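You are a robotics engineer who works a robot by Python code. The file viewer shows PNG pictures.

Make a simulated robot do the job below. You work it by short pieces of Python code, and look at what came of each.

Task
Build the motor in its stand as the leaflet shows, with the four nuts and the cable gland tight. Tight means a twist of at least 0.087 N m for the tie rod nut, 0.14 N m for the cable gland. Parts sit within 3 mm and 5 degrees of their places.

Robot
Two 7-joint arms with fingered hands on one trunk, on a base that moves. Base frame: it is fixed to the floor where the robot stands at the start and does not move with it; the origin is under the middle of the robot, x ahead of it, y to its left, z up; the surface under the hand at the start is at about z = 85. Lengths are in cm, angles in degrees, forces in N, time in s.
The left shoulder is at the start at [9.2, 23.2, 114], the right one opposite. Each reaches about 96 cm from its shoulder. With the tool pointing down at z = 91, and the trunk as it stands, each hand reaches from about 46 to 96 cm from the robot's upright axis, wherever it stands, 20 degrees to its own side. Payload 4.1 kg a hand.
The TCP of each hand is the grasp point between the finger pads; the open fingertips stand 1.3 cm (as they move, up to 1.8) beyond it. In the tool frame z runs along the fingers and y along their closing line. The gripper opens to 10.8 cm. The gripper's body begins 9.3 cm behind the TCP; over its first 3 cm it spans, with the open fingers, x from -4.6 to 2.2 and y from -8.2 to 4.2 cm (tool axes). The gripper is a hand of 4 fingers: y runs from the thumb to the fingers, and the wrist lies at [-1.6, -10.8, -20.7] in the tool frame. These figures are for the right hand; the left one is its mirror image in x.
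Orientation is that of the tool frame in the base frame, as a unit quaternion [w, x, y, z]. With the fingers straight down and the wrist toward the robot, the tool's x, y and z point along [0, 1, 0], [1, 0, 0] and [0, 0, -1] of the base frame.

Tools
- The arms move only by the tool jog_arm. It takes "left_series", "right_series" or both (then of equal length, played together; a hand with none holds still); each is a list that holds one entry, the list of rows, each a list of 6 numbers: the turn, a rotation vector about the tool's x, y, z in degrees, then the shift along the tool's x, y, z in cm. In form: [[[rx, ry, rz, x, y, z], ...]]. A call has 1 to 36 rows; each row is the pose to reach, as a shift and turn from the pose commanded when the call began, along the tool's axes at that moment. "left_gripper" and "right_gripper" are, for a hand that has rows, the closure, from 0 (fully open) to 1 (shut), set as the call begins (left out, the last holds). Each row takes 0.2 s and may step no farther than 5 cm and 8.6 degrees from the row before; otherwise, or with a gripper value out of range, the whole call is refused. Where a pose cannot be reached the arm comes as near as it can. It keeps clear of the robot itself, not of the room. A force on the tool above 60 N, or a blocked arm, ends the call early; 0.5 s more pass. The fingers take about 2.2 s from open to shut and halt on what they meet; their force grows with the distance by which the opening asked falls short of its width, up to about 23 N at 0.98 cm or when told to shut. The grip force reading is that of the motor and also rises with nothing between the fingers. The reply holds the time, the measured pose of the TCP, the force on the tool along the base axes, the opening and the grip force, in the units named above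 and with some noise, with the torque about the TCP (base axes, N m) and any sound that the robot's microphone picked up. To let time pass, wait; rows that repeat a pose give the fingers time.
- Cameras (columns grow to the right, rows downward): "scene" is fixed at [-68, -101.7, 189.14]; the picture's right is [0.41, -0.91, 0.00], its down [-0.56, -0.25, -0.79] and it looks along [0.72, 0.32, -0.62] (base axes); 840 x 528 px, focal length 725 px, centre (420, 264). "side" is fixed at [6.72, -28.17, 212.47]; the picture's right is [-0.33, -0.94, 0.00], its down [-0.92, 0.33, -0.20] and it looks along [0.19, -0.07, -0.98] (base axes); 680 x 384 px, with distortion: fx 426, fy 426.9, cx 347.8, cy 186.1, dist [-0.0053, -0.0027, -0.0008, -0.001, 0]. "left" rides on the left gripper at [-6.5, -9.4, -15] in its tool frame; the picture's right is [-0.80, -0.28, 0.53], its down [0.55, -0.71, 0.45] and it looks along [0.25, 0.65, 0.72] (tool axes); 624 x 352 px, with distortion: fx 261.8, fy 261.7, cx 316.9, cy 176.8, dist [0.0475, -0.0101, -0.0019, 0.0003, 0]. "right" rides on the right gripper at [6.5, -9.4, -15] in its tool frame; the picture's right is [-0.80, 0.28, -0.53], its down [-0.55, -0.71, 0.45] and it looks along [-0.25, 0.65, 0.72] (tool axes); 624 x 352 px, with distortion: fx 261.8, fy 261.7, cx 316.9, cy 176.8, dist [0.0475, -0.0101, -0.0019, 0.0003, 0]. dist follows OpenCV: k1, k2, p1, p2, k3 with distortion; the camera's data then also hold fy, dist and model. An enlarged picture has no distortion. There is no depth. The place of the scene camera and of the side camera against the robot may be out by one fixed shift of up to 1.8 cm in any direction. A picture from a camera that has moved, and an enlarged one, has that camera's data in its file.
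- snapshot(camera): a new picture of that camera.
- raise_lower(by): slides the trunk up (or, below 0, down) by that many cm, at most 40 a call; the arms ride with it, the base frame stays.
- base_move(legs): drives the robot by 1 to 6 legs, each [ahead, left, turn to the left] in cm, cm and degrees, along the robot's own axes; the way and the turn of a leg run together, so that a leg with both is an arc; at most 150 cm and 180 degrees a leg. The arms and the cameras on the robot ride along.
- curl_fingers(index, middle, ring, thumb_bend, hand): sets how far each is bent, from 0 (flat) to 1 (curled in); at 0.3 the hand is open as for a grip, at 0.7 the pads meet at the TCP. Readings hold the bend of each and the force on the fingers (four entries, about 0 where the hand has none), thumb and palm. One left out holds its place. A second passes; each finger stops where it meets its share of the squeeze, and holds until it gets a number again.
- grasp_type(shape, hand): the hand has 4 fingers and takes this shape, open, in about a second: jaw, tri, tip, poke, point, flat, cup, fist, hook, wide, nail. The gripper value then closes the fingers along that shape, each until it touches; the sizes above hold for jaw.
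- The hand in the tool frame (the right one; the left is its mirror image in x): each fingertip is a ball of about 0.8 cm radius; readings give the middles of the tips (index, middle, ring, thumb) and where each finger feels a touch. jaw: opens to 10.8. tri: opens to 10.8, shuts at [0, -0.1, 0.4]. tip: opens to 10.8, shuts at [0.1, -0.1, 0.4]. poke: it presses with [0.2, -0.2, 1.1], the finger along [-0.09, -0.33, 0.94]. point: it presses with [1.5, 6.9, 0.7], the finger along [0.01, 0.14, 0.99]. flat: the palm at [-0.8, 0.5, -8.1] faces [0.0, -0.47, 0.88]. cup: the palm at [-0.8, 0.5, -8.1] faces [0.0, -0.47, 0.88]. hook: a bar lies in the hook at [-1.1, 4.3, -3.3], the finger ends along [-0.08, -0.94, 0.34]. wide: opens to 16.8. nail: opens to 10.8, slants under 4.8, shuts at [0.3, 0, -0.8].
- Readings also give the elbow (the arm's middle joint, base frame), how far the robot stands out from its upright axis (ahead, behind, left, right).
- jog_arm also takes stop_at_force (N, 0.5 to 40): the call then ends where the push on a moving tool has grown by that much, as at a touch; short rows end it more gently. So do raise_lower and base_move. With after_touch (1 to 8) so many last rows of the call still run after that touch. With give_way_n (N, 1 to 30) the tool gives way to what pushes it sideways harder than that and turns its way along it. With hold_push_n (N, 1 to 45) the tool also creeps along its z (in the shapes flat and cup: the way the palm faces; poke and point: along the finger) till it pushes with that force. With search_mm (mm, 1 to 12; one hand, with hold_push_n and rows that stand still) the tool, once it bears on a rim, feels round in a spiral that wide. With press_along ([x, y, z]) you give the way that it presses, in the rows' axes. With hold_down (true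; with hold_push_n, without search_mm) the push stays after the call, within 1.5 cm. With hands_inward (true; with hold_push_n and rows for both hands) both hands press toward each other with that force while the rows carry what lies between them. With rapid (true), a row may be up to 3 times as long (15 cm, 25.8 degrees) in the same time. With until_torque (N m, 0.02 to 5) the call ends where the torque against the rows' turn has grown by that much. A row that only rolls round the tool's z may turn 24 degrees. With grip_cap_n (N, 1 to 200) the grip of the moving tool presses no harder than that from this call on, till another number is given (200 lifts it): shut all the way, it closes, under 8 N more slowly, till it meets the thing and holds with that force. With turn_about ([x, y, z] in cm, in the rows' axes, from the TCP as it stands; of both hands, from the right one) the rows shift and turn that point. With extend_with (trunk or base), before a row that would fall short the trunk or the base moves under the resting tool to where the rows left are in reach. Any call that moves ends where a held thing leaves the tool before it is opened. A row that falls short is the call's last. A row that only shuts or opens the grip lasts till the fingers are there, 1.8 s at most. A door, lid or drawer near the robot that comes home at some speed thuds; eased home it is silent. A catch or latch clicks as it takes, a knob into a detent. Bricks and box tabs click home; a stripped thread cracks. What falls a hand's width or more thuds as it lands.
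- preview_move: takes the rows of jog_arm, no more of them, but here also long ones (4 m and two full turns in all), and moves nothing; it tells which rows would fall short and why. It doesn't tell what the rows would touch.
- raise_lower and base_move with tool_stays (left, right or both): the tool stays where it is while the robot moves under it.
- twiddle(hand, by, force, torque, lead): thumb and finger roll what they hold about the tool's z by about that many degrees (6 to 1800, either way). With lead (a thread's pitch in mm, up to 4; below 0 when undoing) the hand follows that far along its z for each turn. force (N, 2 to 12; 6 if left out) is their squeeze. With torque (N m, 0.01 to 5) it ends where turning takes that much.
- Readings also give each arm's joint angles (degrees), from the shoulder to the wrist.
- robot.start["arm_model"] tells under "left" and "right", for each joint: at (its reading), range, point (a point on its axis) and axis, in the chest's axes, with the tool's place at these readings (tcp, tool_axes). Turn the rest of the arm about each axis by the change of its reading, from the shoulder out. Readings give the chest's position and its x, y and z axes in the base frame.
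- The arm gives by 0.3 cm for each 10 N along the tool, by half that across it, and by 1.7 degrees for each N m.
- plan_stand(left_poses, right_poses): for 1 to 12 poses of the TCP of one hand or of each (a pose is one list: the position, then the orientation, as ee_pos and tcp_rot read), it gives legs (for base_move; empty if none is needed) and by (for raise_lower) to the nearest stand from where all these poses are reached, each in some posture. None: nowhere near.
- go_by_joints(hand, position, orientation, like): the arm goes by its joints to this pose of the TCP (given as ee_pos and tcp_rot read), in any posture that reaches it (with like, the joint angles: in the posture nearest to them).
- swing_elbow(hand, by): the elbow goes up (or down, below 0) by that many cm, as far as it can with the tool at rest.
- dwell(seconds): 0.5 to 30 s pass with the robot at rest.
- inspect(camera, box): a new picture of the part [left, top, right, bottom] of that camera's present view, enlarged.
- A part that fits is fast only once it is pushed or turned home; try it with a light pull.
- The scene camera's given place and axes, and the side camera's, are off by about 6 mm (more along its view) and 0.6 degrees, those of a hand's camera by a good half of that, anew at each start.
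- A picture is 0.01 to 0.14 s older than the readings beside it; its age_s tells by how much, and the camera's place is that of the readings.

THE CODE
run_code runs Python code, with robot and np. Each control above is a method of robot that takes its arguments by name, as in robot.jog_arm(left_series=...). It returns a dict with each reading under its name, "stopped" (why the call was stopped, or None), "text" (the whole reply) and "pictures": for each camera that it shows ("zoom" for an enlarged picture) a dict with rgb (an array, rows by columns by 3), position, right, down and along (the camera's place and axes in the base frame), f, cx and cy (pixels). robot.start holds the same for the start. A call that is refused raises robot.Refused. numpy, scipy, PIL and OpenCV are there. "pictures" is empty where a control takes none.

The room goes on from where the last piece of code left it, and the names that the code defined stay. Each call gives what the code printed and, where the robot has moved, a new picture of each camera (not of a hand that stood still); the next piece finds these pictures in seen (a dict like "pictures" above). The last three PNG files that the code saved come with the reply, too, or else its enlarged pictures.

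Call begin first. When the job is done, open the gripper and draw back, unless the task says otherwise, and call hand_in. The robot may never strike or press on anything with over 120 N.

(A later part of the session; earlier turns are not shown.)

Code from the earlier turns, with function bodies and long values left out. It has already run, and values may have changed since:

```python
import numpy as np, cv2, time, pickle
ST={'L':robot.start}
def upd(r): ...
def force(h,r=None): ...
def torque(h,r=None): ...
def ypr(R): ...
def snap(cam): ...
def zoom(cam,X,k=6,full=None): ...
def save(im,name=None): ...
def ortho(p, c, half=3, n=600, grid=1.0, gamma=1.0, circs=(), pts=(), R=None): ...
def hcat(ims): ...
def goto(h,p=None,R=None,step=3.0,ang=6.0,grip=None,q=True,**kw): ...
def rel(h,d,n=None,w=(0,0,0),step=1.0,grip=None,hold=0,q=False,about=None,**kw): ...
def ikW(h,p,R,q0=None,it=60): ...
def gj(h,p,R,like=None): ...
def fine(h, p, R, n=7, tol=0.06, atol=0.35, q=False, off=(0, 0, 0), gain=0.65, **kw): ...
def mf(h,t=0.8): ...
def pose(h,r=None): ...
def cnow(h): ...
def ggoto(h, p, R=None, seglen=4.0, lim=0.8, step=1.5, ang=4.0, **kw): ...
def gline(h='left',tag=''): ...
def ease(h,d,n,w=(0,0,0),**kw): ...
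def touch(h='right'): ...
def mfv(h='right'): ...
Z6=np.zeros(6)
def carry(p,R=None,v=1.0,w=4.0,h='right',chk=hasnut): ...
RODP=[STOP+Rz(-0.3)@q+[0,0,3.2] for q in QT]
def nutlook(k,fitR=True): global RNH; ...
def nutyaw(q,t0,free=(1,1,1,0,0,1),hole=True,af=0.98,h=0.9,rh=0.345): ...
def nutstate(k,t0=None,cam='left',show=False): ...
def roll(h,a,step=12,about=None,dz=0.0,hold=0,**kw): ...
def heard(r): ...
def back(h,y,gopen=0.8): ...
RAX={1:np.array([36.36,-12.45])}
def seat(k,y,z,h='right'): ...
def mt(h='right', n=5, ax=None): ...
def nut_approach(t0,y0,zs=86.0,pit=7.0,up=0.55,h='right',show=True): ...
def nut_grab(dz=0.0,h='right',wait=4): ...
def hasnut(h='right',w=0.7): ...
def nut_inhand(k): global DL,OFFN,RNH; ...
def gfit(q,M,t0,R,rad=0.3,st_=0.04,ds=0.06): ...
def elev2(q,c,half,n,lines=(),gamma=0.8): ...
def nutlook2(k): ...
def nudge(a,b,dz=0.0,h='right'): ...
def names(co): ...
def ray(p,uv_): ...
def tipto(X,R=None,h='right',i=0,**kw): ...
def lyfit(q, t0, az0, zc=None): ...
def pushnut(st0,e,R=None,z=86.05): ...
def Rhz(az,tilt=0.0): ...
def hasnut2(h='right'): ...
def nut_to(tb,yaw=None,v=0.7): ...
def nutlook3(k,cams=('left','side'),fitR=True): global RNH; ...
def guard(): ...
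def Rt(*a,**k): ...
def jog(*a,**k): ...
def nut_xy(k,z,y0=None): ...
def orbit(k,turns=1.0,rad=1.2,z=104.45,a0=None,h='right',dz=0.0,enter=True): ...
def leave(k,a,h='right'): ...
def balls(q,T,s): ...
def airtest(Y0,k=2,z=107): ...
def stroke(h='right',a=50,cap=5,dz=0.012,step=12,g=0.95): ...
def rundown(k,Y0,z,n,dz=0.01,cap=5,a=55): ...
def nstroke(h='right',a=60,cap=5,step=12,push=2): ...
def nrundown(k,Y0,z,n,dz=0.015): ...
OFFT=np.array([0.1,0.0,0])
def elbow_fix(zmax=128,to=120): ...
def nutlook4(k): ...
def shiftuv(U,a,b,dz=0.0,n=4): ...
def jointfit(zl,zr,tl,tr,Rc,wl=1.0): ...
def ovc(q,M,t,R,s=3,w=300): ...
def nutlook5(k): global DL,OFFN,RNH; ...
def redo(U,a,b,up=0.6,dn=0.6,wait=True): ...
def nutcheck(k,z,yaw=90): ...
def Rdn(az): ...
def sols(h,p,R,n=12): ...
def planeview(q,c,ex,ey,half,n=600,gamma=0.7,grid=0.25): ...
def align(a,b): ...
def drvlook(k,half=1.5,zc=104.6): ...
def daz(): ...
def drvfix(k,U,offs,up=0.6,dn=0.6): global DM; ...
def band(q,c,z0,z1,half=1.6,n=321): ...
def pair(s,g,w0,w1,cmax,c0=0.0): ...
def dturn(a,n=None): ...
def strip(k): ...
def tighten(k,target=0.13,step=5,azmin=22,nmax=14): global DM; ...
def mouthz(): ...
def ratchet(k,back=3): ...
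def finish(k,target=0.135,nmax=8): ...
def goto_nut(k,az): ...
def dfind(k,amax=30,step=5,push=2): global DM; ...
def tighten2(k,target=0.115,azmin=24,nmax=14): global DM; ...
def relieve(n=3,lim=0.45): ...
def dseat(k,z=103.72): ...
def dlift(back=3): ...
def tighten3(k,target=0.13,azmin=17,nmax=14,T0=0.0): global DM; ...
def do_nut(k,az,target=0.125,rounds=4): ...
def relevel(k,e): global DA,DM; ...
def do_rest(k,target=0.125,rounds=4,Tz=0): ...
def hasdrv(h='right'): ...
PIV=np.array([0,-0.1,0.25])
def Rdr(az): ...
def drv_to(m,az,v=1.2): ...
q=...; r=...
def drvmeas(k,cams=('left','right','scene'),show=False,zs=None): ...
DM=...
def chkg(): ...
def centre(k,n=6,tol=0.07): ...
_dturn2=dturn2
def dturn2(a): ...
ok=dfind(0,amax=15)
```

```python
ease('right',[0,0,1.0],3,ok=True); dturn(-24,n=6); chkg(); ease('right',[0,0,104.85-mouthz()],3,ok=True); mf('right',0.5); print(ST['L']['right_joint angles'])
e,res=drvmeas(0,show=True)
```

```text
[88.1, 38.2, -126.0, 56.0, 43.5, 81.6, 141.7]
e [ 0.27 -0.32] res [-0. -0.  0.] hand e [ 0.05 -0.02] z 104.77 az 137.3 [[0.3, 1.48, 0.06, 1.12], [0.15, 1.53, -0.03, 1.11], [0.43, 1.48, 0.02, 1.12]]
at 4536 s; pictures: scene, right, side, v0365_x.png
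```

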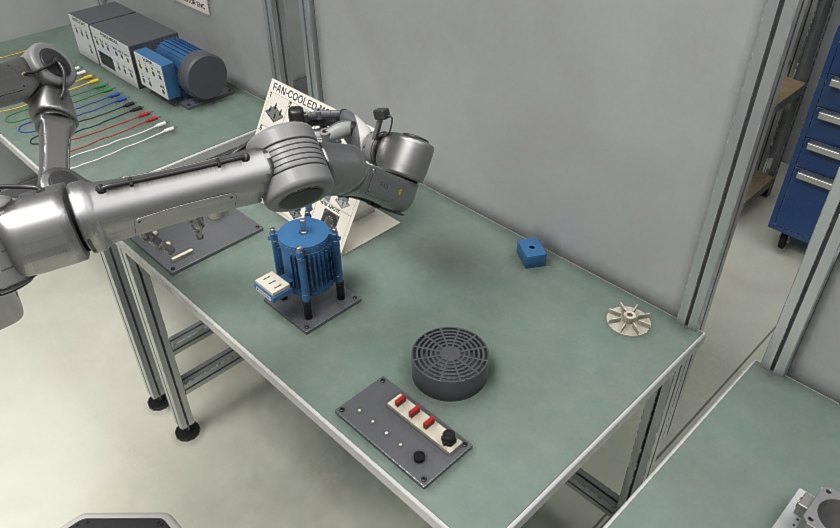

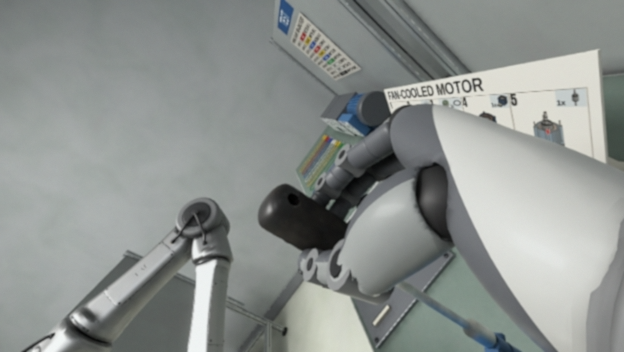

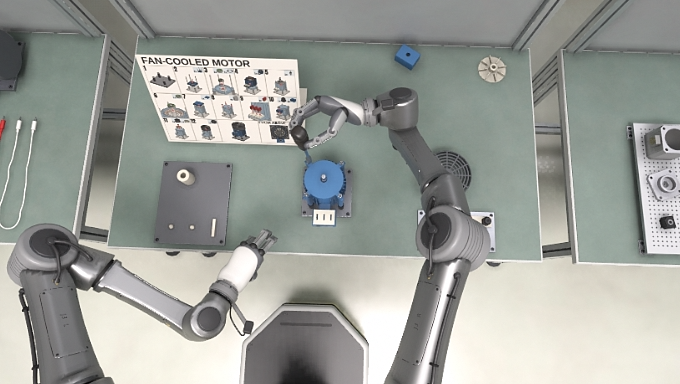

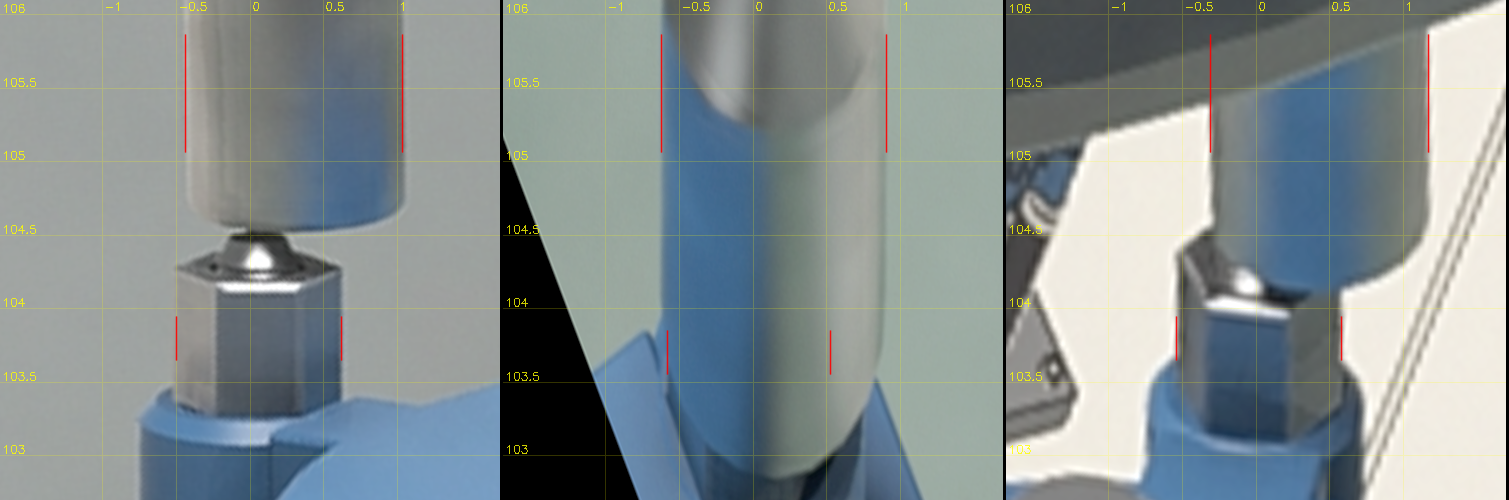

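```python
dturn(4); ease('right',[0,0,0.15],2,ok=True); mf('right',0.5)
ok=centre(0,tol=0.05); print(ok); 
if ok:
    ok=dseat(0,103.68)
    if not ok:
        ok=dfind(0,amax=10,step=2,push=3.5); chkg()
    drvmeas(0,show=True)
```

```text
e [ 0.35 -0.12] res [-0.  0.] hand e [ 0.03 -0.16] z 105.00 az 133.7 [[0.08, 1.48, 0.06, 1.13], [0.38, 1.49, 0.02, 1.12]]
e [ 0.1  -0.15] res [-0. -0.] hand e [-0.21 -0.19] z 104.81 az 133.7 [[0.18, 1.48, 0.06, 1.13], [0.18, 1.47, 0.02, 1.12]]
e [-0.14  0.06] res [-0.  0.] hand e [-0.3   0.05] z 104.87 az 133.7 [[0.03, 1.49, 0.06, 1.13], [-0.13, 1.48, 0.02, 1.12]]
e [ 0.03 -0.09] res [0. 0.] hand e [-0.16  0.01] z 104.84 az 133.7 [[0.13, 1.49, 0.06, 1.13], [0.09, 1.43, 0.02, 1.12]]
e [-0.04 -0.08] res [0. 0.] hand e [-0.21 -0.04] z 104.81 az 133.7 [[0.15, 1.49, 0.06, 1.13], [0.03, 1.48, 0.02, 1.12]]
e [-0.11  0.07] res [-0.  0.] hand e [-0.21 -0.04] z 104.81 az 133.7 [[0.01, 1.5, 0.06, 1.13], [-0.11, 1.48, 0.02, 1.12]]
e [ 0.01 -0.01] res [-0. -0.] hand e [-0.11  0.1 ] z 104.79 az 133.7 [[0.06, 1.49, 0.06, 1.13], [0.04, 1.48, 0.02, 1.12]]
True
R p [ 45.6  -12.45 123.07] ypr [43.7 -1.2 88.1] F [-0.5 -0.2 -1.3] T [-0.18 -0.    0.06] w 2.29 g 18.4 stop: stopped in row 4 (right hand): the force on the tool changed by as much as was asked; the commanded pose now lies on the row's line, as far along as the tool got
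    right_touch: [[0.86, 1.51, 0.38], [-1.03, 1.73, 0.34], [-2.65, 1.5, -0.1], [-0.02, -1.44, 0.16]] | stopped in row 4 (right hand): the force on the tool changed by as much as was asked; the commanded pose now lies on the row's line, as far along as the tool got
seat z 104.66 [-0.2  0.3  0.6] stopped in row 4 (right hand): the force on the tool changed by as much as was asked; the commanded pose now lies on the row's line, as far along as the tool got
az 131.6 z 104.56 [0.1 0.1 2.3] [-0.03 -0.    0.04] 1.97 
az 129.7 z 104.52 [0.9 0.5 1.4] [-0.01  0.03  0.04] 1.97 
az 127.8 z 104.51 [-0.2 -0.2  2.1] [-0.02  0.05 -0.01] 1.97 
az 125.5 z 104.53 [-0.   0.6  0.7] [-0.02 -0.01 -0.02] 1.97 
az 123.6 z 104.53 [0.7 0.3 1.7] [-0.02  0.    0.01] 1.97 
e [-0.07  0.37] res [ 0.1   0.17 -0.17] hand e [-0.1  -0.21] z 104.53 az 123.6 [[-0.19, 1.5, 0.05, 1.12], [0.03, 1.49, -0.07, 1.14], [-0.42, 1.41, 0.03, 1.11]]
at 4559 s; pictures: scene, right, side, v0366_x.png
```

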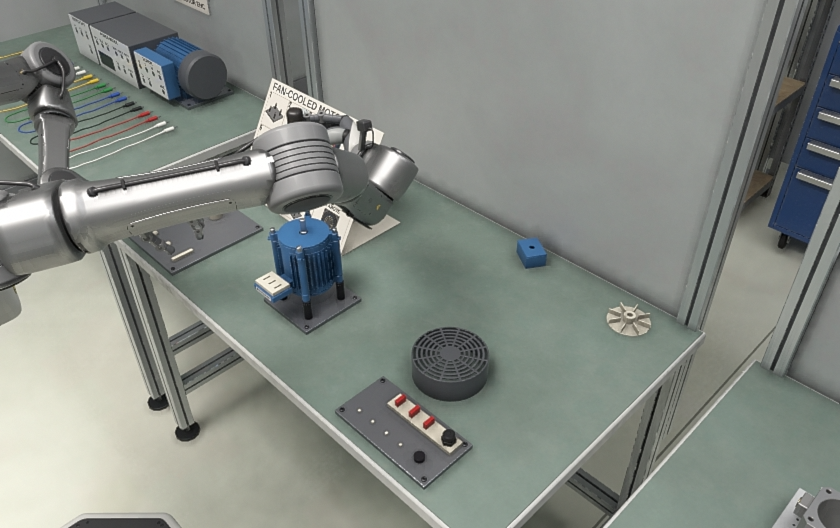

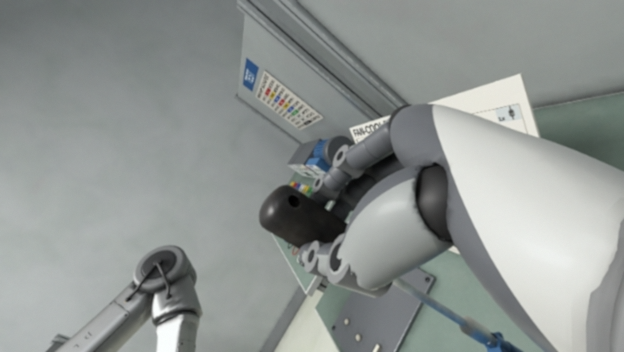

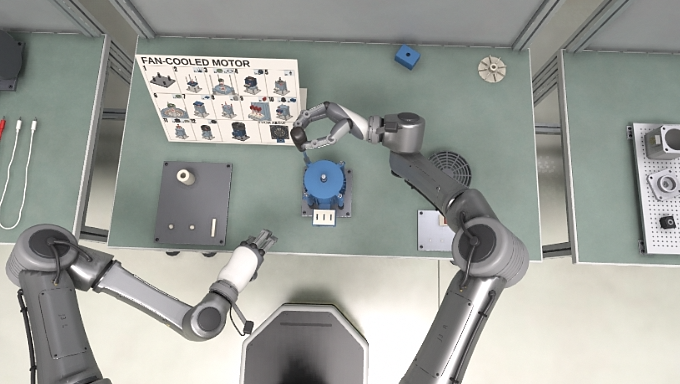

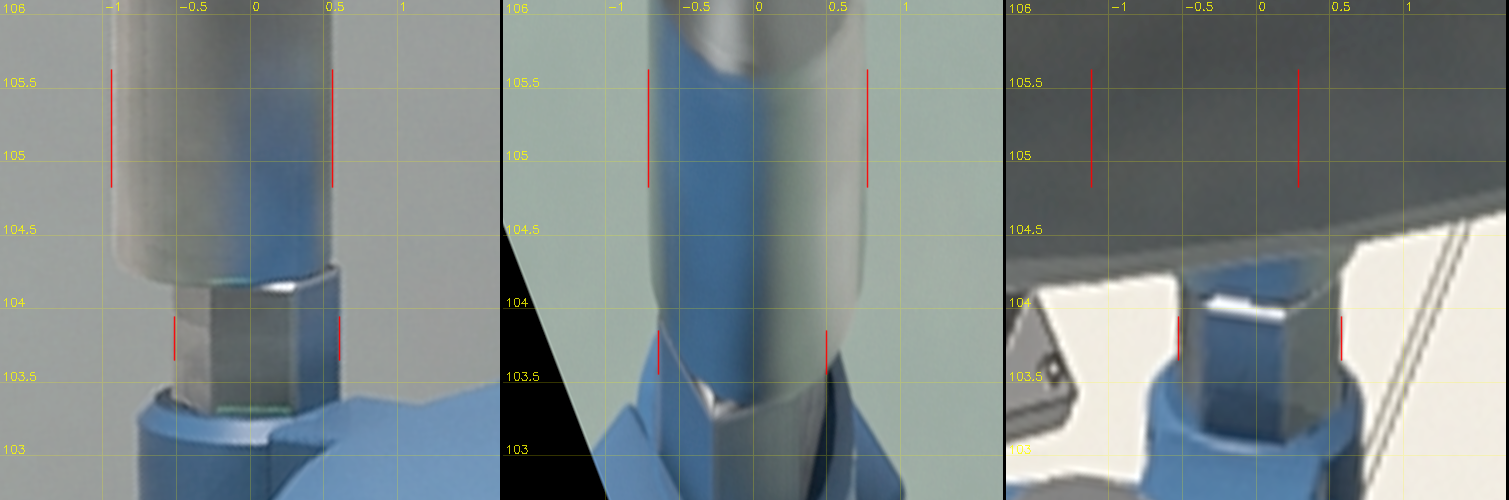

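```python
DM[0]-=0.2
def meas2(k):
    e,res=drvmeas(k)
    if res>0.07: e,res=drvmeas(k,cams=('left','right'))
    return e
def tryseat(k,n=5):
    for i in range(n):
        chkg()
        r=rel('right',[0,0,103.7-mouthz()],n=8,ok=True,stop_at_force=2.5,q=True); mf('right',0.5); print('z %.2f'%mouthz(),np.round(mfv('right'),1))
        if mouthz()<104.0: return True
        e=meas2(k)
        if np.linalg.norm(e)>0.5: return False
        ease('right',np.r_[-0.8*e,0.45],3,ok=True)
    return False
ease('right',[0,0,0.7],3,ok=True); dturn(-5); mf('right',0.5)
for i in range(3):
    e=meas2(0)
    if np.linalg.norm(e)<0.08: break
    ease('right',np.r_[-0.7*e,0.3],3,ok=True); ease('right',[0,0,-0.3],3,ok=True); mf('right',0.5)
drvmeas(0,show=True); gline('right'); print(touch('right'))
```

```text
e [0.34 0.36] res [ 0.28  0.4  -0.4 ] hand e [-0.25 -0.21] z 104.81 az 128.6 [[-0.1, 1.42, 0.05, 1.12], [0.7, 1.44, -0.08, 1.08], [-0.3, 1.55, 0.03, 1.11]]
e [ 0.19 -0.64] res [0. 0.] hand e [-0.25 -0.21] z 104.81 az 128.6 [[0.62, 1.49, 0.05, 1.12], [0.03, 1.46, -0.08, 1.08]]
e [-0.19  0.07] res [ 0.03  0.05 -0.05] hand e [-0.31  0.27] z 104.94 az 128.6 [[0.07, 1.53, 0.06, 1.12], [-0.1, 1.49, 0.03, 0.99], [-0.22, 1.56, 0.03, 1.11]]
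e [-0.34 -0.  ] res [ 0.03  0.04 -0.04] hand e [-0.15  0.22] z 104.96 az 128.6 [[0.18, 1.43, 0.06, 1.12], [-0.34, 1.56, -0.05, 1.07], [-0.29, 1.56, 0.03, 1.11]]
e [-0.31  0.31] res [-0.04 -0.06  0.06] hand e [0.12 0.2 ] z 104.77 az 128.6 [[-0.21, 1.46, 0.06, 1.12], [-0.31, 1.41, 0.02, 1.04], [-0.35, 1.52, 0.03, 1.11]]
 Ftool [-0.1  0.   0.2] [0.1, 0.1, 0.1, 0.0, 0.0, 0.0] [[1.03, 0.5, 0.51], [-0.99, 0.29, 0.35], [0.16, -0.25, 0.21]] g 18.3 
[[0.96, 1.61, 0.53], [-0.98, 1.6, 0.43], [-2.8, 1.4, 0.14], [0.05, -1.44, 0.25]]
at 4570 s; pictures: scene, right, side, v0367_x.png
```

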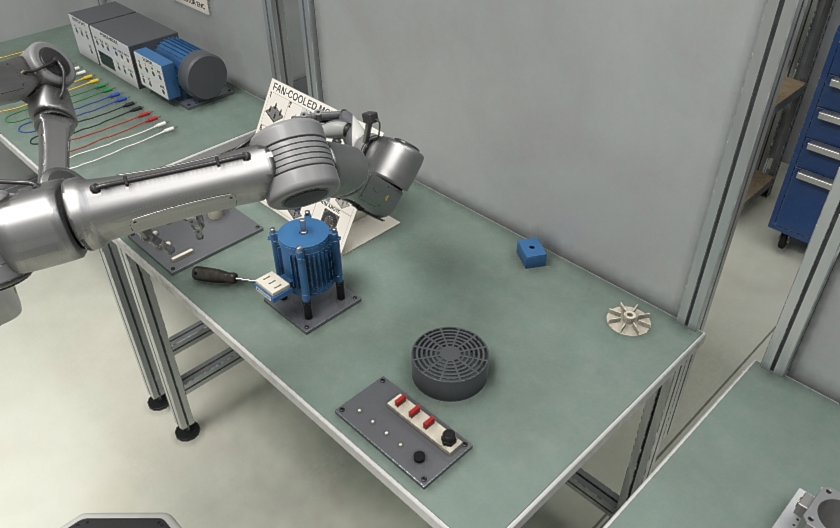

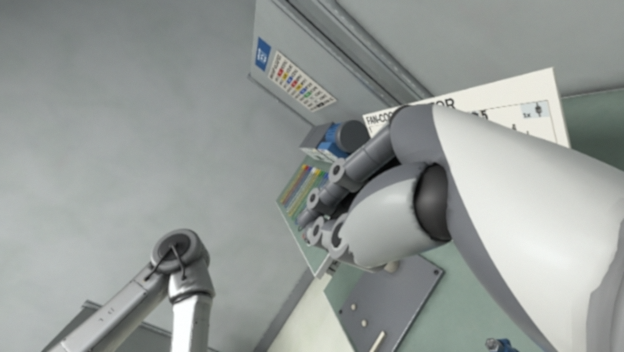

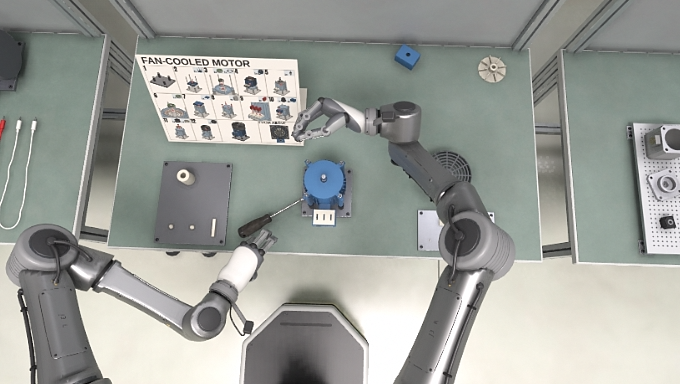

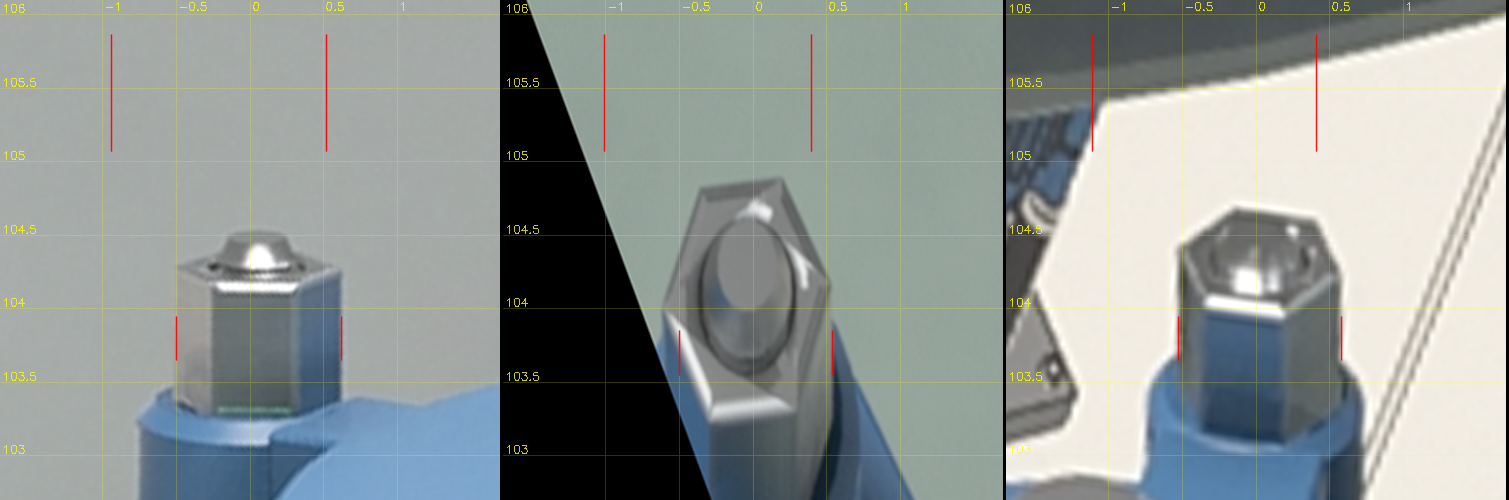

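```python
jog('right',[Z6]*3,grip=0.6,ok=True)
carry(np.array([42,-32,128.]),Rhz(110),v=2,chk=None)
p_=np.array([33,-36,118.]); res=ikW('right',p_,Rt(90),np.array([35,45,-40,105,75,-60,-20.])); print(np.round(res[0]),res[2])
gj('right',p_,Rt(90),like=res[0])
r=robot.grasp_type(shape='nail',hand='right'); upd(r); jog('right',[Z6]*8,grip=0.86,grip_cap_n=5,ok=True)
zs=zoom('side',np.array([33,-6,86.]),3.0); save(ortho(zs,np.array([36,-6,86.5]),18,900,grid=2))
```

```text
carry [ 41.93 -32.05 127.97]  [] [[0.96, 1.61, 0.53], [-0.98, 1.6, 0.43], [-2.8, 1.4, 0.14], [0.05, -1.44, 0.25]] 0.0 0.0
[ 56.  77. -42. 110. 119. -73. -46.] 33.8430384469913
R p [ 32.9  -35.95 118.01] ypr [90.   0.1  0. ] F [-0.6  0.5 -0.1] T [-0.01 -0.   -0.01] w 4.39 g 0.1 stop: None
   tips [[0.96, 2.9, 0.47], [-0.88, 2.83, 0.44], [-2.87, 3.02, -0.02], [-0.29, -3.08, 0.35]] ff [0.1, 0.0, 0.0, 0.1, 0.0, 0.1] bend [0.54, 0.54, 0.54, 0.53] q [65.1, 79.9, -53.7, 110.4, 123.3, -68.5, -48.4] elb [  4.7 -64.1 138.8]
at 4584 s; pictures: scene, right, side, v0368_x.png
```

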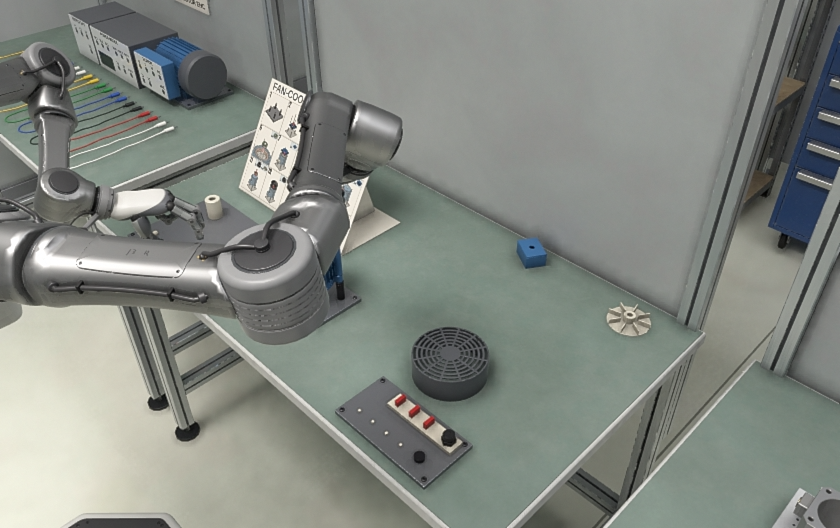

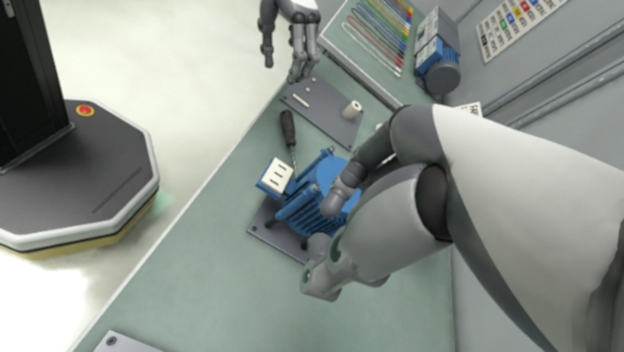

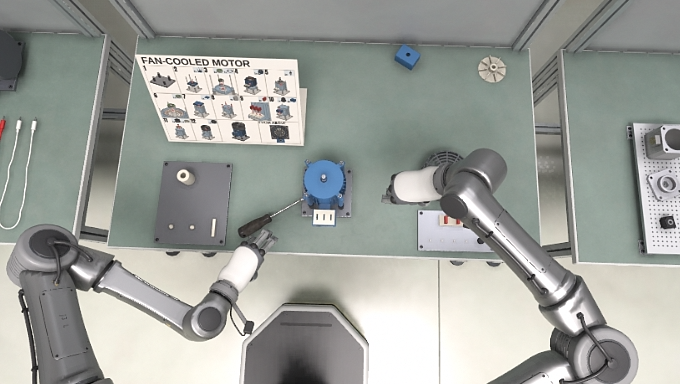

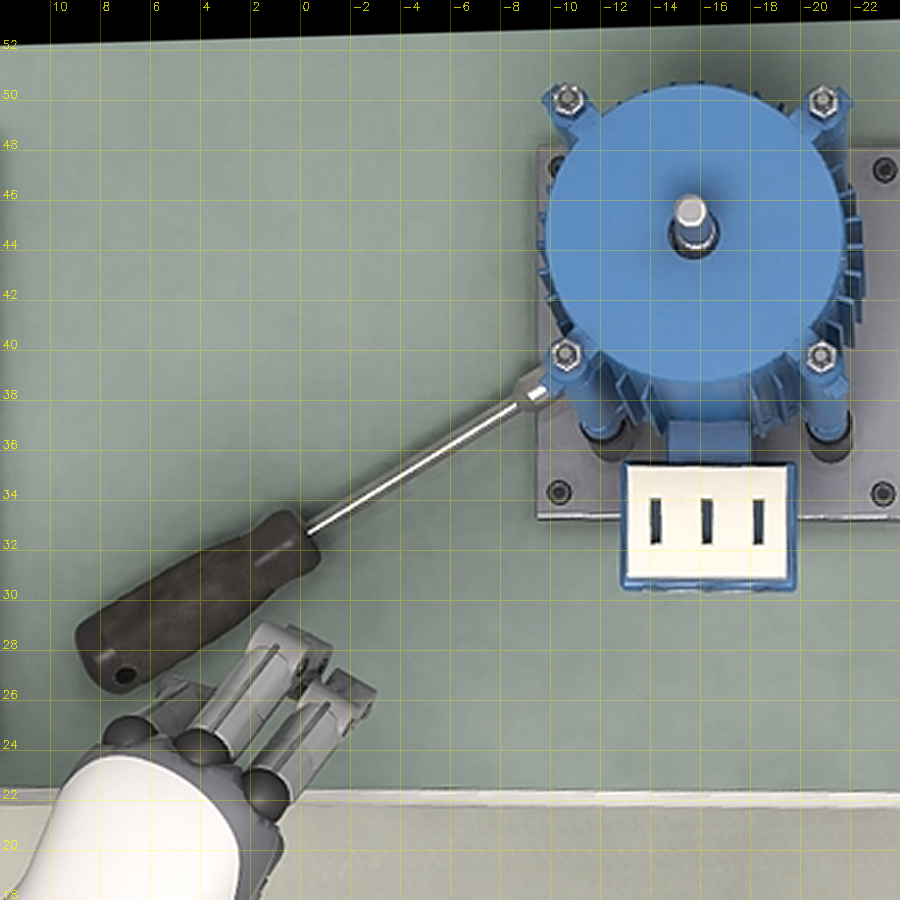

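```python
def nflat(k,show=None):
    q=zoom('left',RODP[k],6); c=np.r_[RODP[k][:2],103.7]; s,g,u=band(q,c,103.5,103.85); caz=np.degrees(np.arctan2(u[1],u[0]))-90
    best=(-1,)
    for c0 in np.arange(-0.12,0.2,0.01):
        for a in np.arange(0,60,1.0):
            ph=(a+60*np.arange(6)-caz+180)%360-180; x=0.572*np.sin(np.radians(ph)); fr=np.abs(ph)<90
            xs=np.unique(np.r_[x[fr],x.min(),x.max()].round(3)); v=np.interp(c0+xs,s,np.sqrt(g)); sc=v.sum()/np.sqrt(len(v)+2)
            if sc>best[0]: best=(sc,a,c0)
    if show is not None: show.append(elev2(q,c+[0,0,0.4],1.2,300)[0])
    return (best[1]+30)%60
def slowroll(a,push,h='right'):
    n=max(1,int(np.ceil((a-2)/6))); ang=list(np.linspace(0,a-2,n+1)[1:])+list(a-2+np.array([0.7,1.2,1.6,1.85,2.0]))
    return jog(h,[[0,0,x,0,0,0] for x in ang],ok=True,turn_about=list(OFFT),hold_push_n=push)
def fstroke(k,Y0,z,a,cap,push,first=False):
    if first: seat(k,Y0,z)
    else:
        back('right',Y0,0.86); Rg=Rt(Y0); fine('right',np.r_[RAX[k],z]-Rg@OFFT,Rg,q=True,n=3,tol=0.08)
    r=jog('right',[Z6]*5,grip=1.0,grip_cap_n=5,ok=True)
    if cap>5: r=jog('right',[Z6]*4,grip=1.0,grip_cap_n=cap,hold_push_n=push,ok=True)
    z0=pose('right')[0][2]; r=slowroll(a,push); T,F,sd=mt('right',4,ax=RAX[k]); ff=ST['L']['right_finger forces']
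    print('%.0f->%.0f'%(Y0,ypr(pose('right')[1])[0]),'Tz %.3f'%T[2],'F',np.round(F,1),'z %.2f %.2f'%(z0,pose('right')[0][2]),ff[0],ff[4],r['stopped'] or '',heard(r))
    jog('right',[Z6]*3,grip=0.86,ok=True); return T[2]
ggoto('right',np.r_[RAX[0],110],Rt(105)); goto('right',np.r_[RAX[0],106.8],Rt(105)); mf('right',0.5)
t,y=nut_xy(0,104.35); RAX[0]=(t[:2]+RODP[0][:2])/2
sh=[]; f=nflat(0,sh); print(f)
for i in range(3):
    Y0=f+60 if f>25 else f+120
    if Y0>125: Y0-=60
    Tz=fstroke(0,Y0,104.1,50,5,2,first=(i==0)); f2=nflat(0,sh); print('flats',f2,'turned',(f-f2)%60); f=f2
    if Tz>0.04: break
save(hcat(sh))
```

```text
R p [ 45.24 -12.58 109.97] ypr [105.   -0.2   0.1] F [-0.4 -0.5  0.5] T [-0.03  0.01 -0.02] w 1.64 g 0.0 stop: None
right {'leafA': 23.4, 'leafH': 20.0, 'wall': 36.0, 'table': 33.1, 'motor': 15.5, 'rotor': 50.7, 'cover': 37.1} elb [ 21.8 -43.3 131.6]
nut 0 [ 45.13 -12.52 104.35] 43.2
44.0
104->54 Tz 0.024 F [0.5 2.5 2.9] z 104.14 104.10 0.0 3.4  []
flats 5.0 turned 39.0
125->84 Tz -0.001 F [-3.5  0.9  1.4] z 104.12 104.22 0.1 3.9 stopped in row 9 (right hand): the held thing left the tool; the commanded pose is now the measured one []
flats 56.0 turned 9.0
116->66 Tz 0.007 F [-1.2  2.2  2.6] z 104.16 104.13 8.9 5.0  []
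flats 53.0 turned 3.0
at 4628 s; pictures: scene, right, side, v0369_x.png
```

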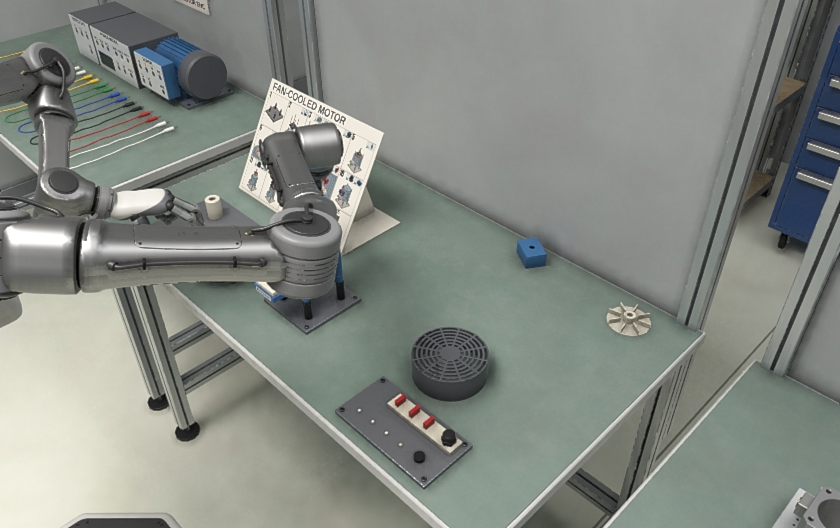

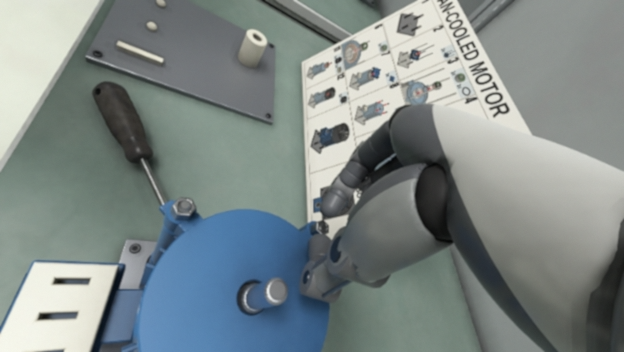

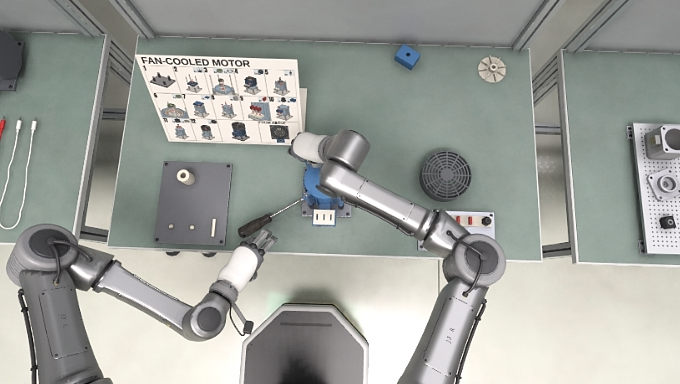

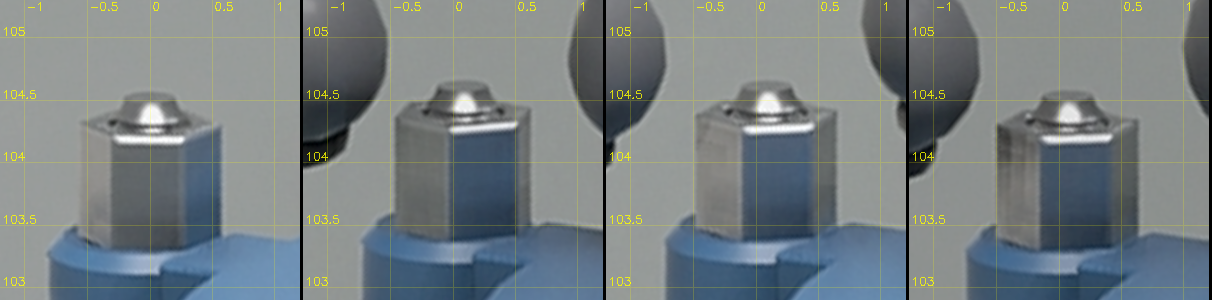

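```python
def fstroke2(k,Y0,z,a,cap,push,first=False,ims=None):
    back('right',Y0,0.86); Rg=Rt(Y0); fine('right',np.r_[RAX[k],z]-Rg@OFFT,Rg,q=True,n=3,tol=0.08)
    r=jog('right',[Z6]*5,grip=1.0,grip_cap_n=5,ok=True)
    r=jog('right',[Z6]*5,hold_push_n=push,ok=True)
    r=jog('right',[Z6]*4,grip=1.0,grip_cap_n=cap,hold_push_n=push,ok=True); ff=r['right_finger forces']; print(' grip z %.2f'%pose('right')[0][2],ff[0],ff[4],touch('right'),np.round(force('right'),1))
    c=np.r_[RODP[k][:2],104.1]
    if ims is not None: ims.append(elev2(zoom('left',c,6),c,1.6,400)[0])
    for j in range(int(a/10)):
        r=slowroll(10,push); T,F,sd=mt('right',3,ax=RAX[k]); ff=ST['L']['right_finger forces']
        print('  yaw %.0f'%(ypr(pose('right')[1])[0]),'Tz %.3f'%T[2],'F',np.round(F,1),'z %.2f'%(pose('right')[0][2]),ff[0],ff[4],'flat',nflat(k),r['stopped'] or '',heard(r))
        if ims is not None: ims.append(elev2(zoom('left',c,6),c,1.6,400)[0])
        if r['stopped'] or np.linalg.norm(F[:2])>9: break
    jog('right',[Z6]*3,grip=0.86,ok=True); ease('right',[0,0,0.3],2,ok=True)
ims=[]; fstroke2(0,f+60,104.1,30,11,7,ims=ims); f2=nflat(0); print(f,f2); f=f2; save(hcat(ims))
```

```text
grip z 104.14 14.8 11.6 [[-0.07, 0.43, -0.22], None, None, [-0.24, -0.59, -0.12]] [1.  0.8 6.8]
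  yaw 103 Tz 0.018 F [-0.1  1.3  6.1] z 104.11 12.7 10.9 flat 51.0  []
  yaw 93 Tz -0.001 F [-0.5  1.7 10.9] z 104.33 7.6 4.5 flat 45.0  []
  yaw 83 Tz -0.016 F [-1.8  2.3  7.3] z 104.16 1.5 1.6 flat 45.0  []
53.0 45.0
at 4649 s; pictures: scene, right, side, v0370_x.png
```

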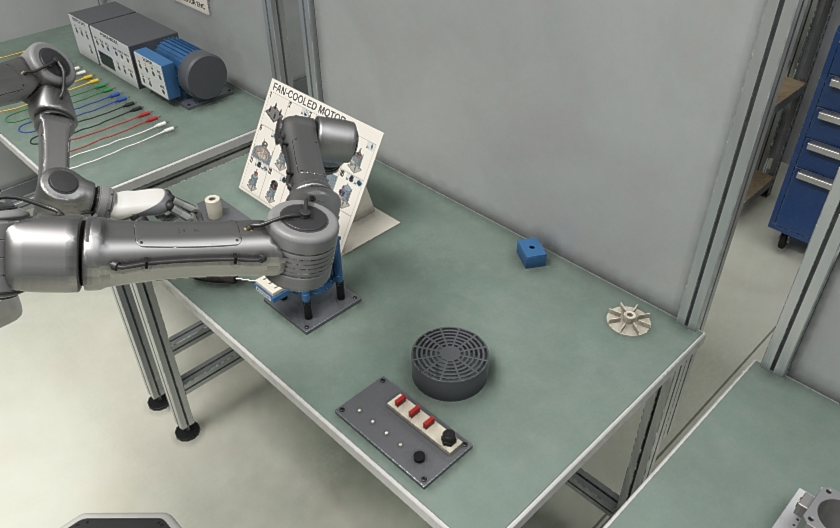

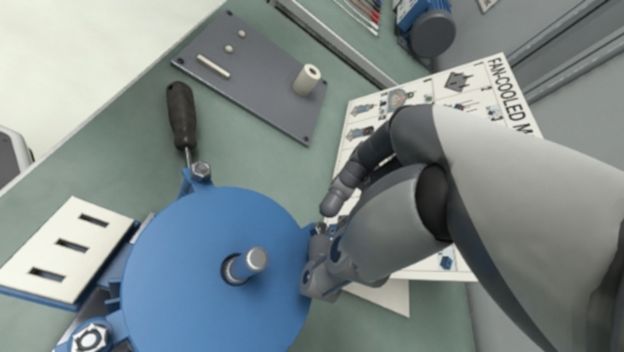

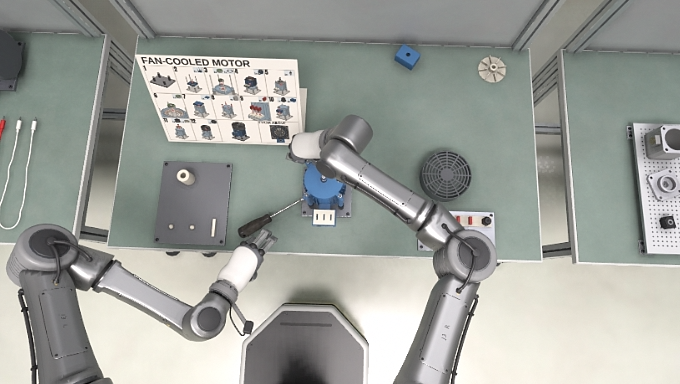

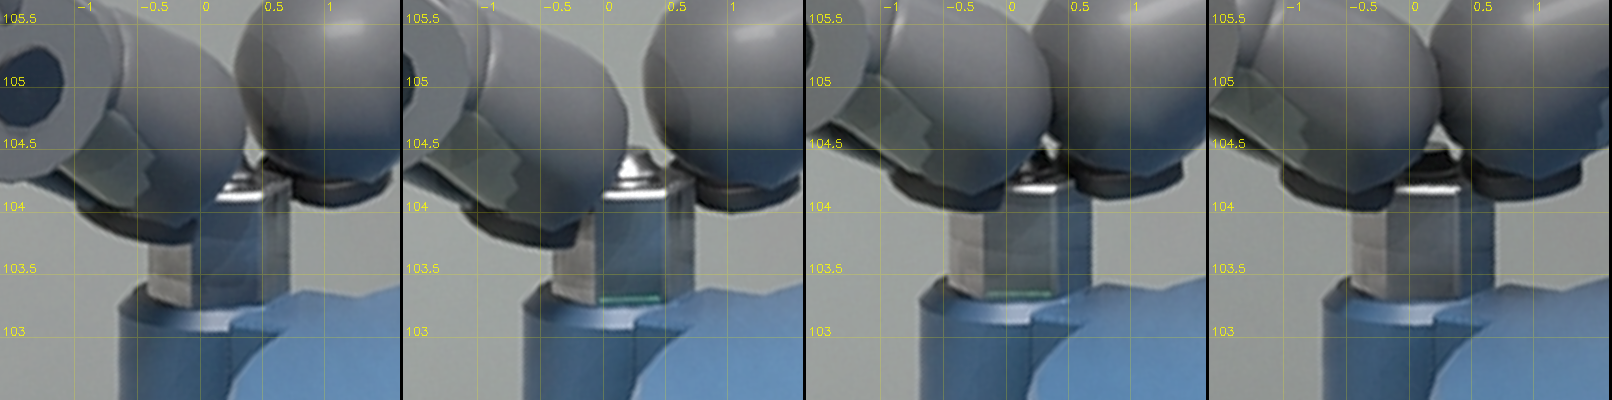

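```python
ease('right',[0,0,2.0],3,ok=True); mf('right',0.5); sh=[]; print('R0 flats',nflat(0,sh),nut_xy(0,104.35)[1])
goto('right',np.array([43,-16,115.]),Rt(70),step=2)
ggoto('left',np.array([26,10,110.]),Rt(-35,20)); ggoto('left',np.array([30,30,108.]),Rt(-60,20)); print(ST['L']['left_joint angles'])
r=robot.grasp_type(shape='jaw',hand='right'); upd(r); jog('right',[Z6]*6,grip=0.5,ok=True)
ggoto('right',np.array([32,-4,112.]),Rt(31.6,0)); ggoto('right',np.array([28.5,3,99.]),Rt(31.6,0)); print(ST['L']['right_joint angles'],ST['L']['right_elbow'])
zr=zoom('right',np.array([31,2,86.7]),2); save(ortho(zr,np.array([31,2,86.65]),9,720,grid=1)); save(zoom('left',np.array([31,2,86.7]),3)['rgb'])
```

```text
nut 0 [ 45.08 -12.57 104.35] 44.5
R0 flats 45.0 44.48431896598809
L p [ 26.08  10.06 109.95] ypr [-34.7  20.1  -0.2] F [-0.6  0.4 -0.1] T [-0.01 -0.01 -0.02] w 4.67 g 0.1 stop: None
left {'leafA': 47.7, 'leafH': 34.5, 'wall': 60.6, 'table': 99.0, 'motor': 35.2, 'rotor': 36.2, 'cover': 72.6} elb [  3.6  49.6 141.7]
L p [ 27.68  16.45 109.42] ypr [-43.   20.   -0.4] F [ 0.9 -0.6 -0.2] T [0.04 0.03 0.  ] w 4.67 g 0.0 stop: None
    
L p [ 30.03  29.94 107.94] ypr [-60.   20.5   0. ] F [-0.2 -0.2 -0.1] T [-0.02  0.02  0.  ] w 4.67 g 0.0 stop: None
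left {'leafA': 40.3, 'leafH': 30.7, 'wall': 56.9, 'table': 24.3, 'motor': 51.4, 'rotor': 33.0, 'cover': 88.7} elb [ -8.5  54.3 134.1]
[23.1, 90.5, -50.2, 101.0, -21.6, 36.2, 85.6]
R p [ 32.    -3.88 112.1 ] ypr [31.6  0.1  0.2] F [ 0.1 -0.2  0.3] T [ 0.03  0.01 -0.01] w 5.37 g 0.0 stop: None
right {'leafA': 41.8, 'leafH': 28.7, 'wall': 51.7, 'table': 29.6, 'motor': 19.2, 'rotor': 47.4, 'cover': 33.5} elb [ 20.4 -45.  126.8]
R p [28.45  3.05 98.81] ypr [31.7 -0.   0. ] F [-0.3  0.6 -0.9] T [0.   0.   0.03] w 5.37 g 0.1 stop: None
right {'leafA': 38.3, 'leafH': 25.2, 'wall': 55.3, 'table': 20.6, 'motor': 13.9, 'rotor': 35.5, 'cover': 28.9} elb [ 18.7 -38.  117.4]
[59.7, 24.7, -81.2, 116.5, 24.7, -78.1, 74.7] [3.82, -42.22, 117.42]
at 4677 s; pictures: scene, right, left, side, v0371_x.png, v0372_x.png
```

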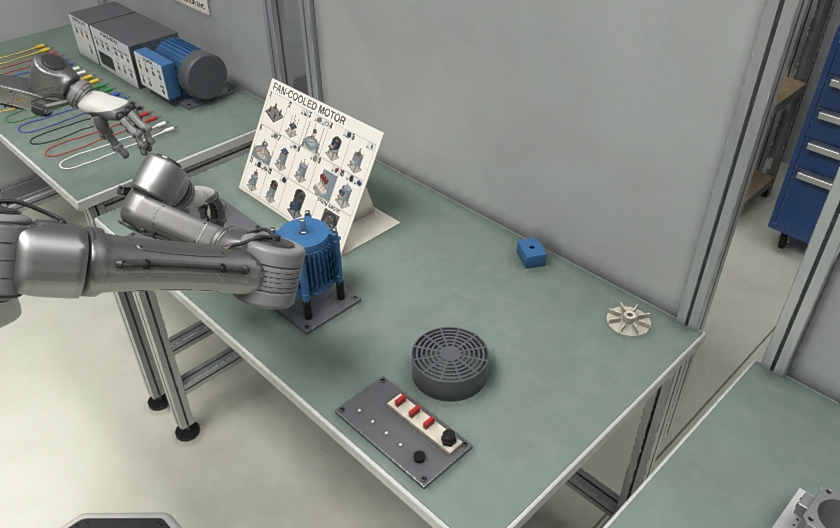

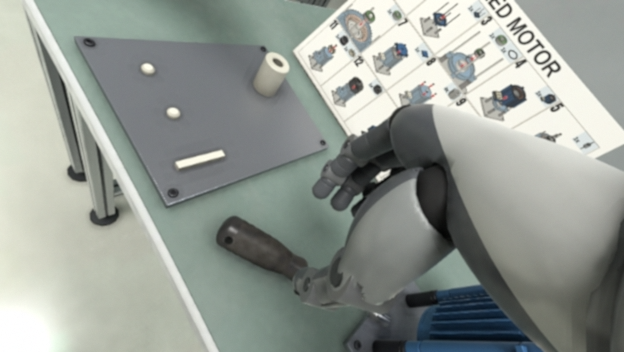

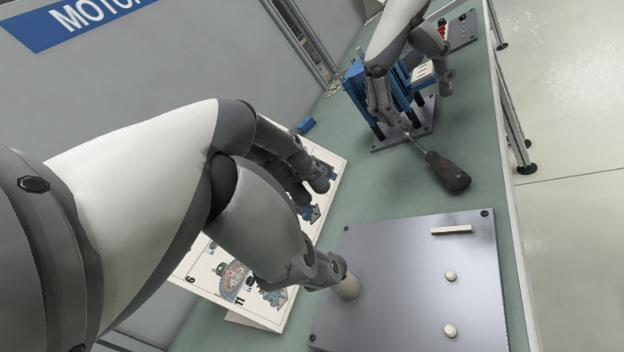

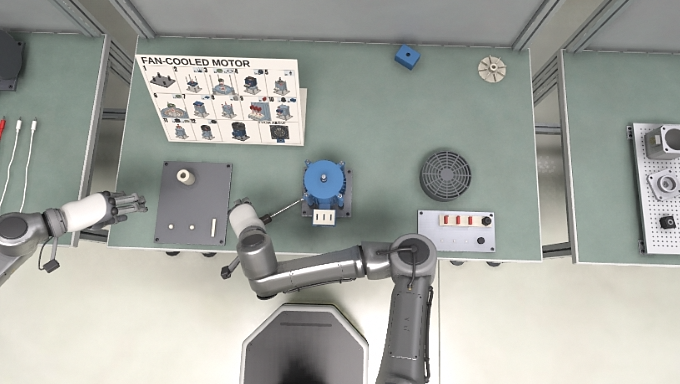

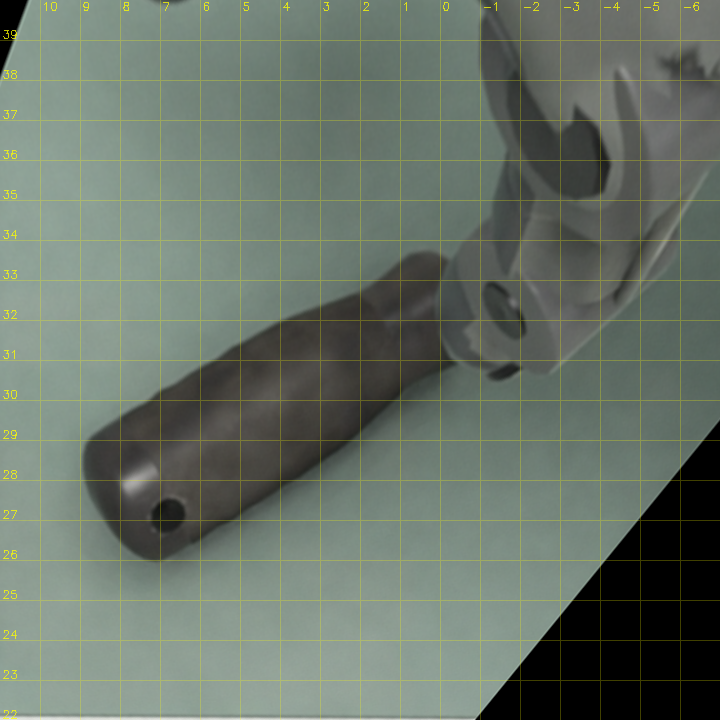

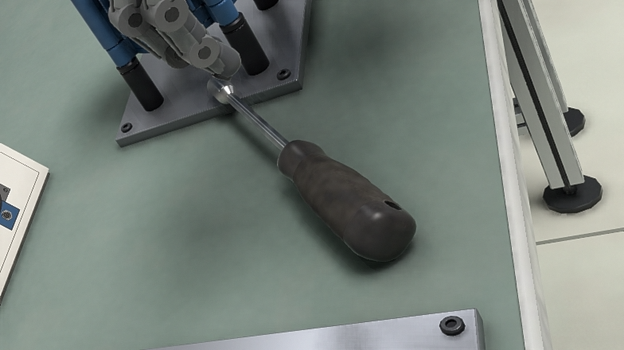

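```python
RD3=Rt(31.2,0,0); PD3=np.array([29.7,4.55,86.7])
goto('right',PD3+[0,0,4],RD3,step=1.5); fine('right',PD3+[0,0,3.5],RD3,q=True); cnow('right')
r=rel('right',[0,0,-3.5],step=0.4,ok=True,stop_at_force=3); fine('right',PD3,RD3,q=True); print(pose('right')[0])
r=jog('right',[Z6]*9,grip=1.0,grip_cap_n=7,ok=True); gline('right'); print(touch('right'),r['right_gripper_width'])
r=jog('right',[Z6]*5,grip=1.0,grip_cap_n=12,ok=True); gline('right'); print(touch('right'),r['right_gripper_width'])
q0_=snap('right'); dx=RD3[:,0]
rel('right',dx*5+[0,0,0.5],step=0.5,ok=True,stop_at_force=4)
rel('right',[0,0,2.0],step=0.4,hold=2,ok=True,stop_at_force=4); mf('right',0.5); gline('right'); print(touch('right'),mfv('right'),torque('right'))
q1_=snap('right'); save(hcat([q0_['rgb'],q1_['rgb']]))
```

```text
right {'leafA': 33.0, 'leafH': 20.0, 'wall': 54.0, 'table': 13.0, 'motor': 12.0, 'rotor': 29.3, 'cover': 28.4} elb [ 16.7 -36.2 113.4]
R p [29.65  4.66 86.67] ypr [31.2  0.1  0.1] F [-0.6  0.1  0.6] T [ 0.01  0.01 -0.01] w 5.37 g 0.1 stop: None
[29.668  4.555 86.62 ]
 Ftool [-0.   0.1  0. ] [3.4, 1.2, 1.9, 0.0, 6.6, 0.0] [[0.89, 1.71, 0.45], [-1.05, 1.92, 0.41], [-0.19, -2.33, 0.34]] g 7.0 
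[[0.92, 1.28, 0.17], [-0.88, 1.28, 0.15], [-2.73, 1.17, -0.21], [-0.09, -1.81, 0.09]] 2.43
 Ftool [0.1 0.1 0. ] [6.1, 3.5, 2.1, 0.0, 12.1, 0.0] [[0.89, 1.71, 0.45], [-0.94, 1.81, 0.51], [-0.1, -2.29, 0.36]] g 12.1 
[[0.97, 1.34, 0.17], [-0.94, 1.21, 0.23], [-2.69, 1.1, -0.15], [-0.08, -1.74, 0.1]] 2.45
R p [27.21  8.71 87.29] ypr [31.2  0.2  0.1] F [-0.6  0.3 -1.3] T [0.07 0.04 0.  ] w 2.36 g 12.0 stop: None
    right_touch: [[0.97, 1.35, 0.29], [-1.01, 1.26, 0.23], [-2.68, 1.23, -0.25], [-0.09, -1.75, 0.09]]
R p [27.22  8.84 89.29] ypr [31.1  0.1  0.2] F [-1.1  0.7  0.3] T [ 0.05  0.01 -0.01] w 2.36 g 12.1 stop: None
    right_touch: [[0.94, 1.31, 0.3], [-0.96, 1.28, 0.25], [-2.72, 1.22, -0.21], [-0.1, -1.83, 0.1]]
 Ftool [ 0.4 -0.1  0.9] [5.5, 3.6, 2.2, 0.0, 11.3, 0.0] [[0.96, 1.74, 0.56], [-1.03, 1.8, 0.41], [-0.1, -2.29, 0.36]] g 11.9 
[[0.93, 1.21, 0.29], [-1.01, 1.23, 0.23], [-2.71, 1.18, -0.21], [-0.15, -1.79, 0.12]] [-0.306  0.268 -0.85 ] [ 0.075  0.083 -0.04 ]
at 4698 s; pictures: scene, right, side, v0373_x.png
```

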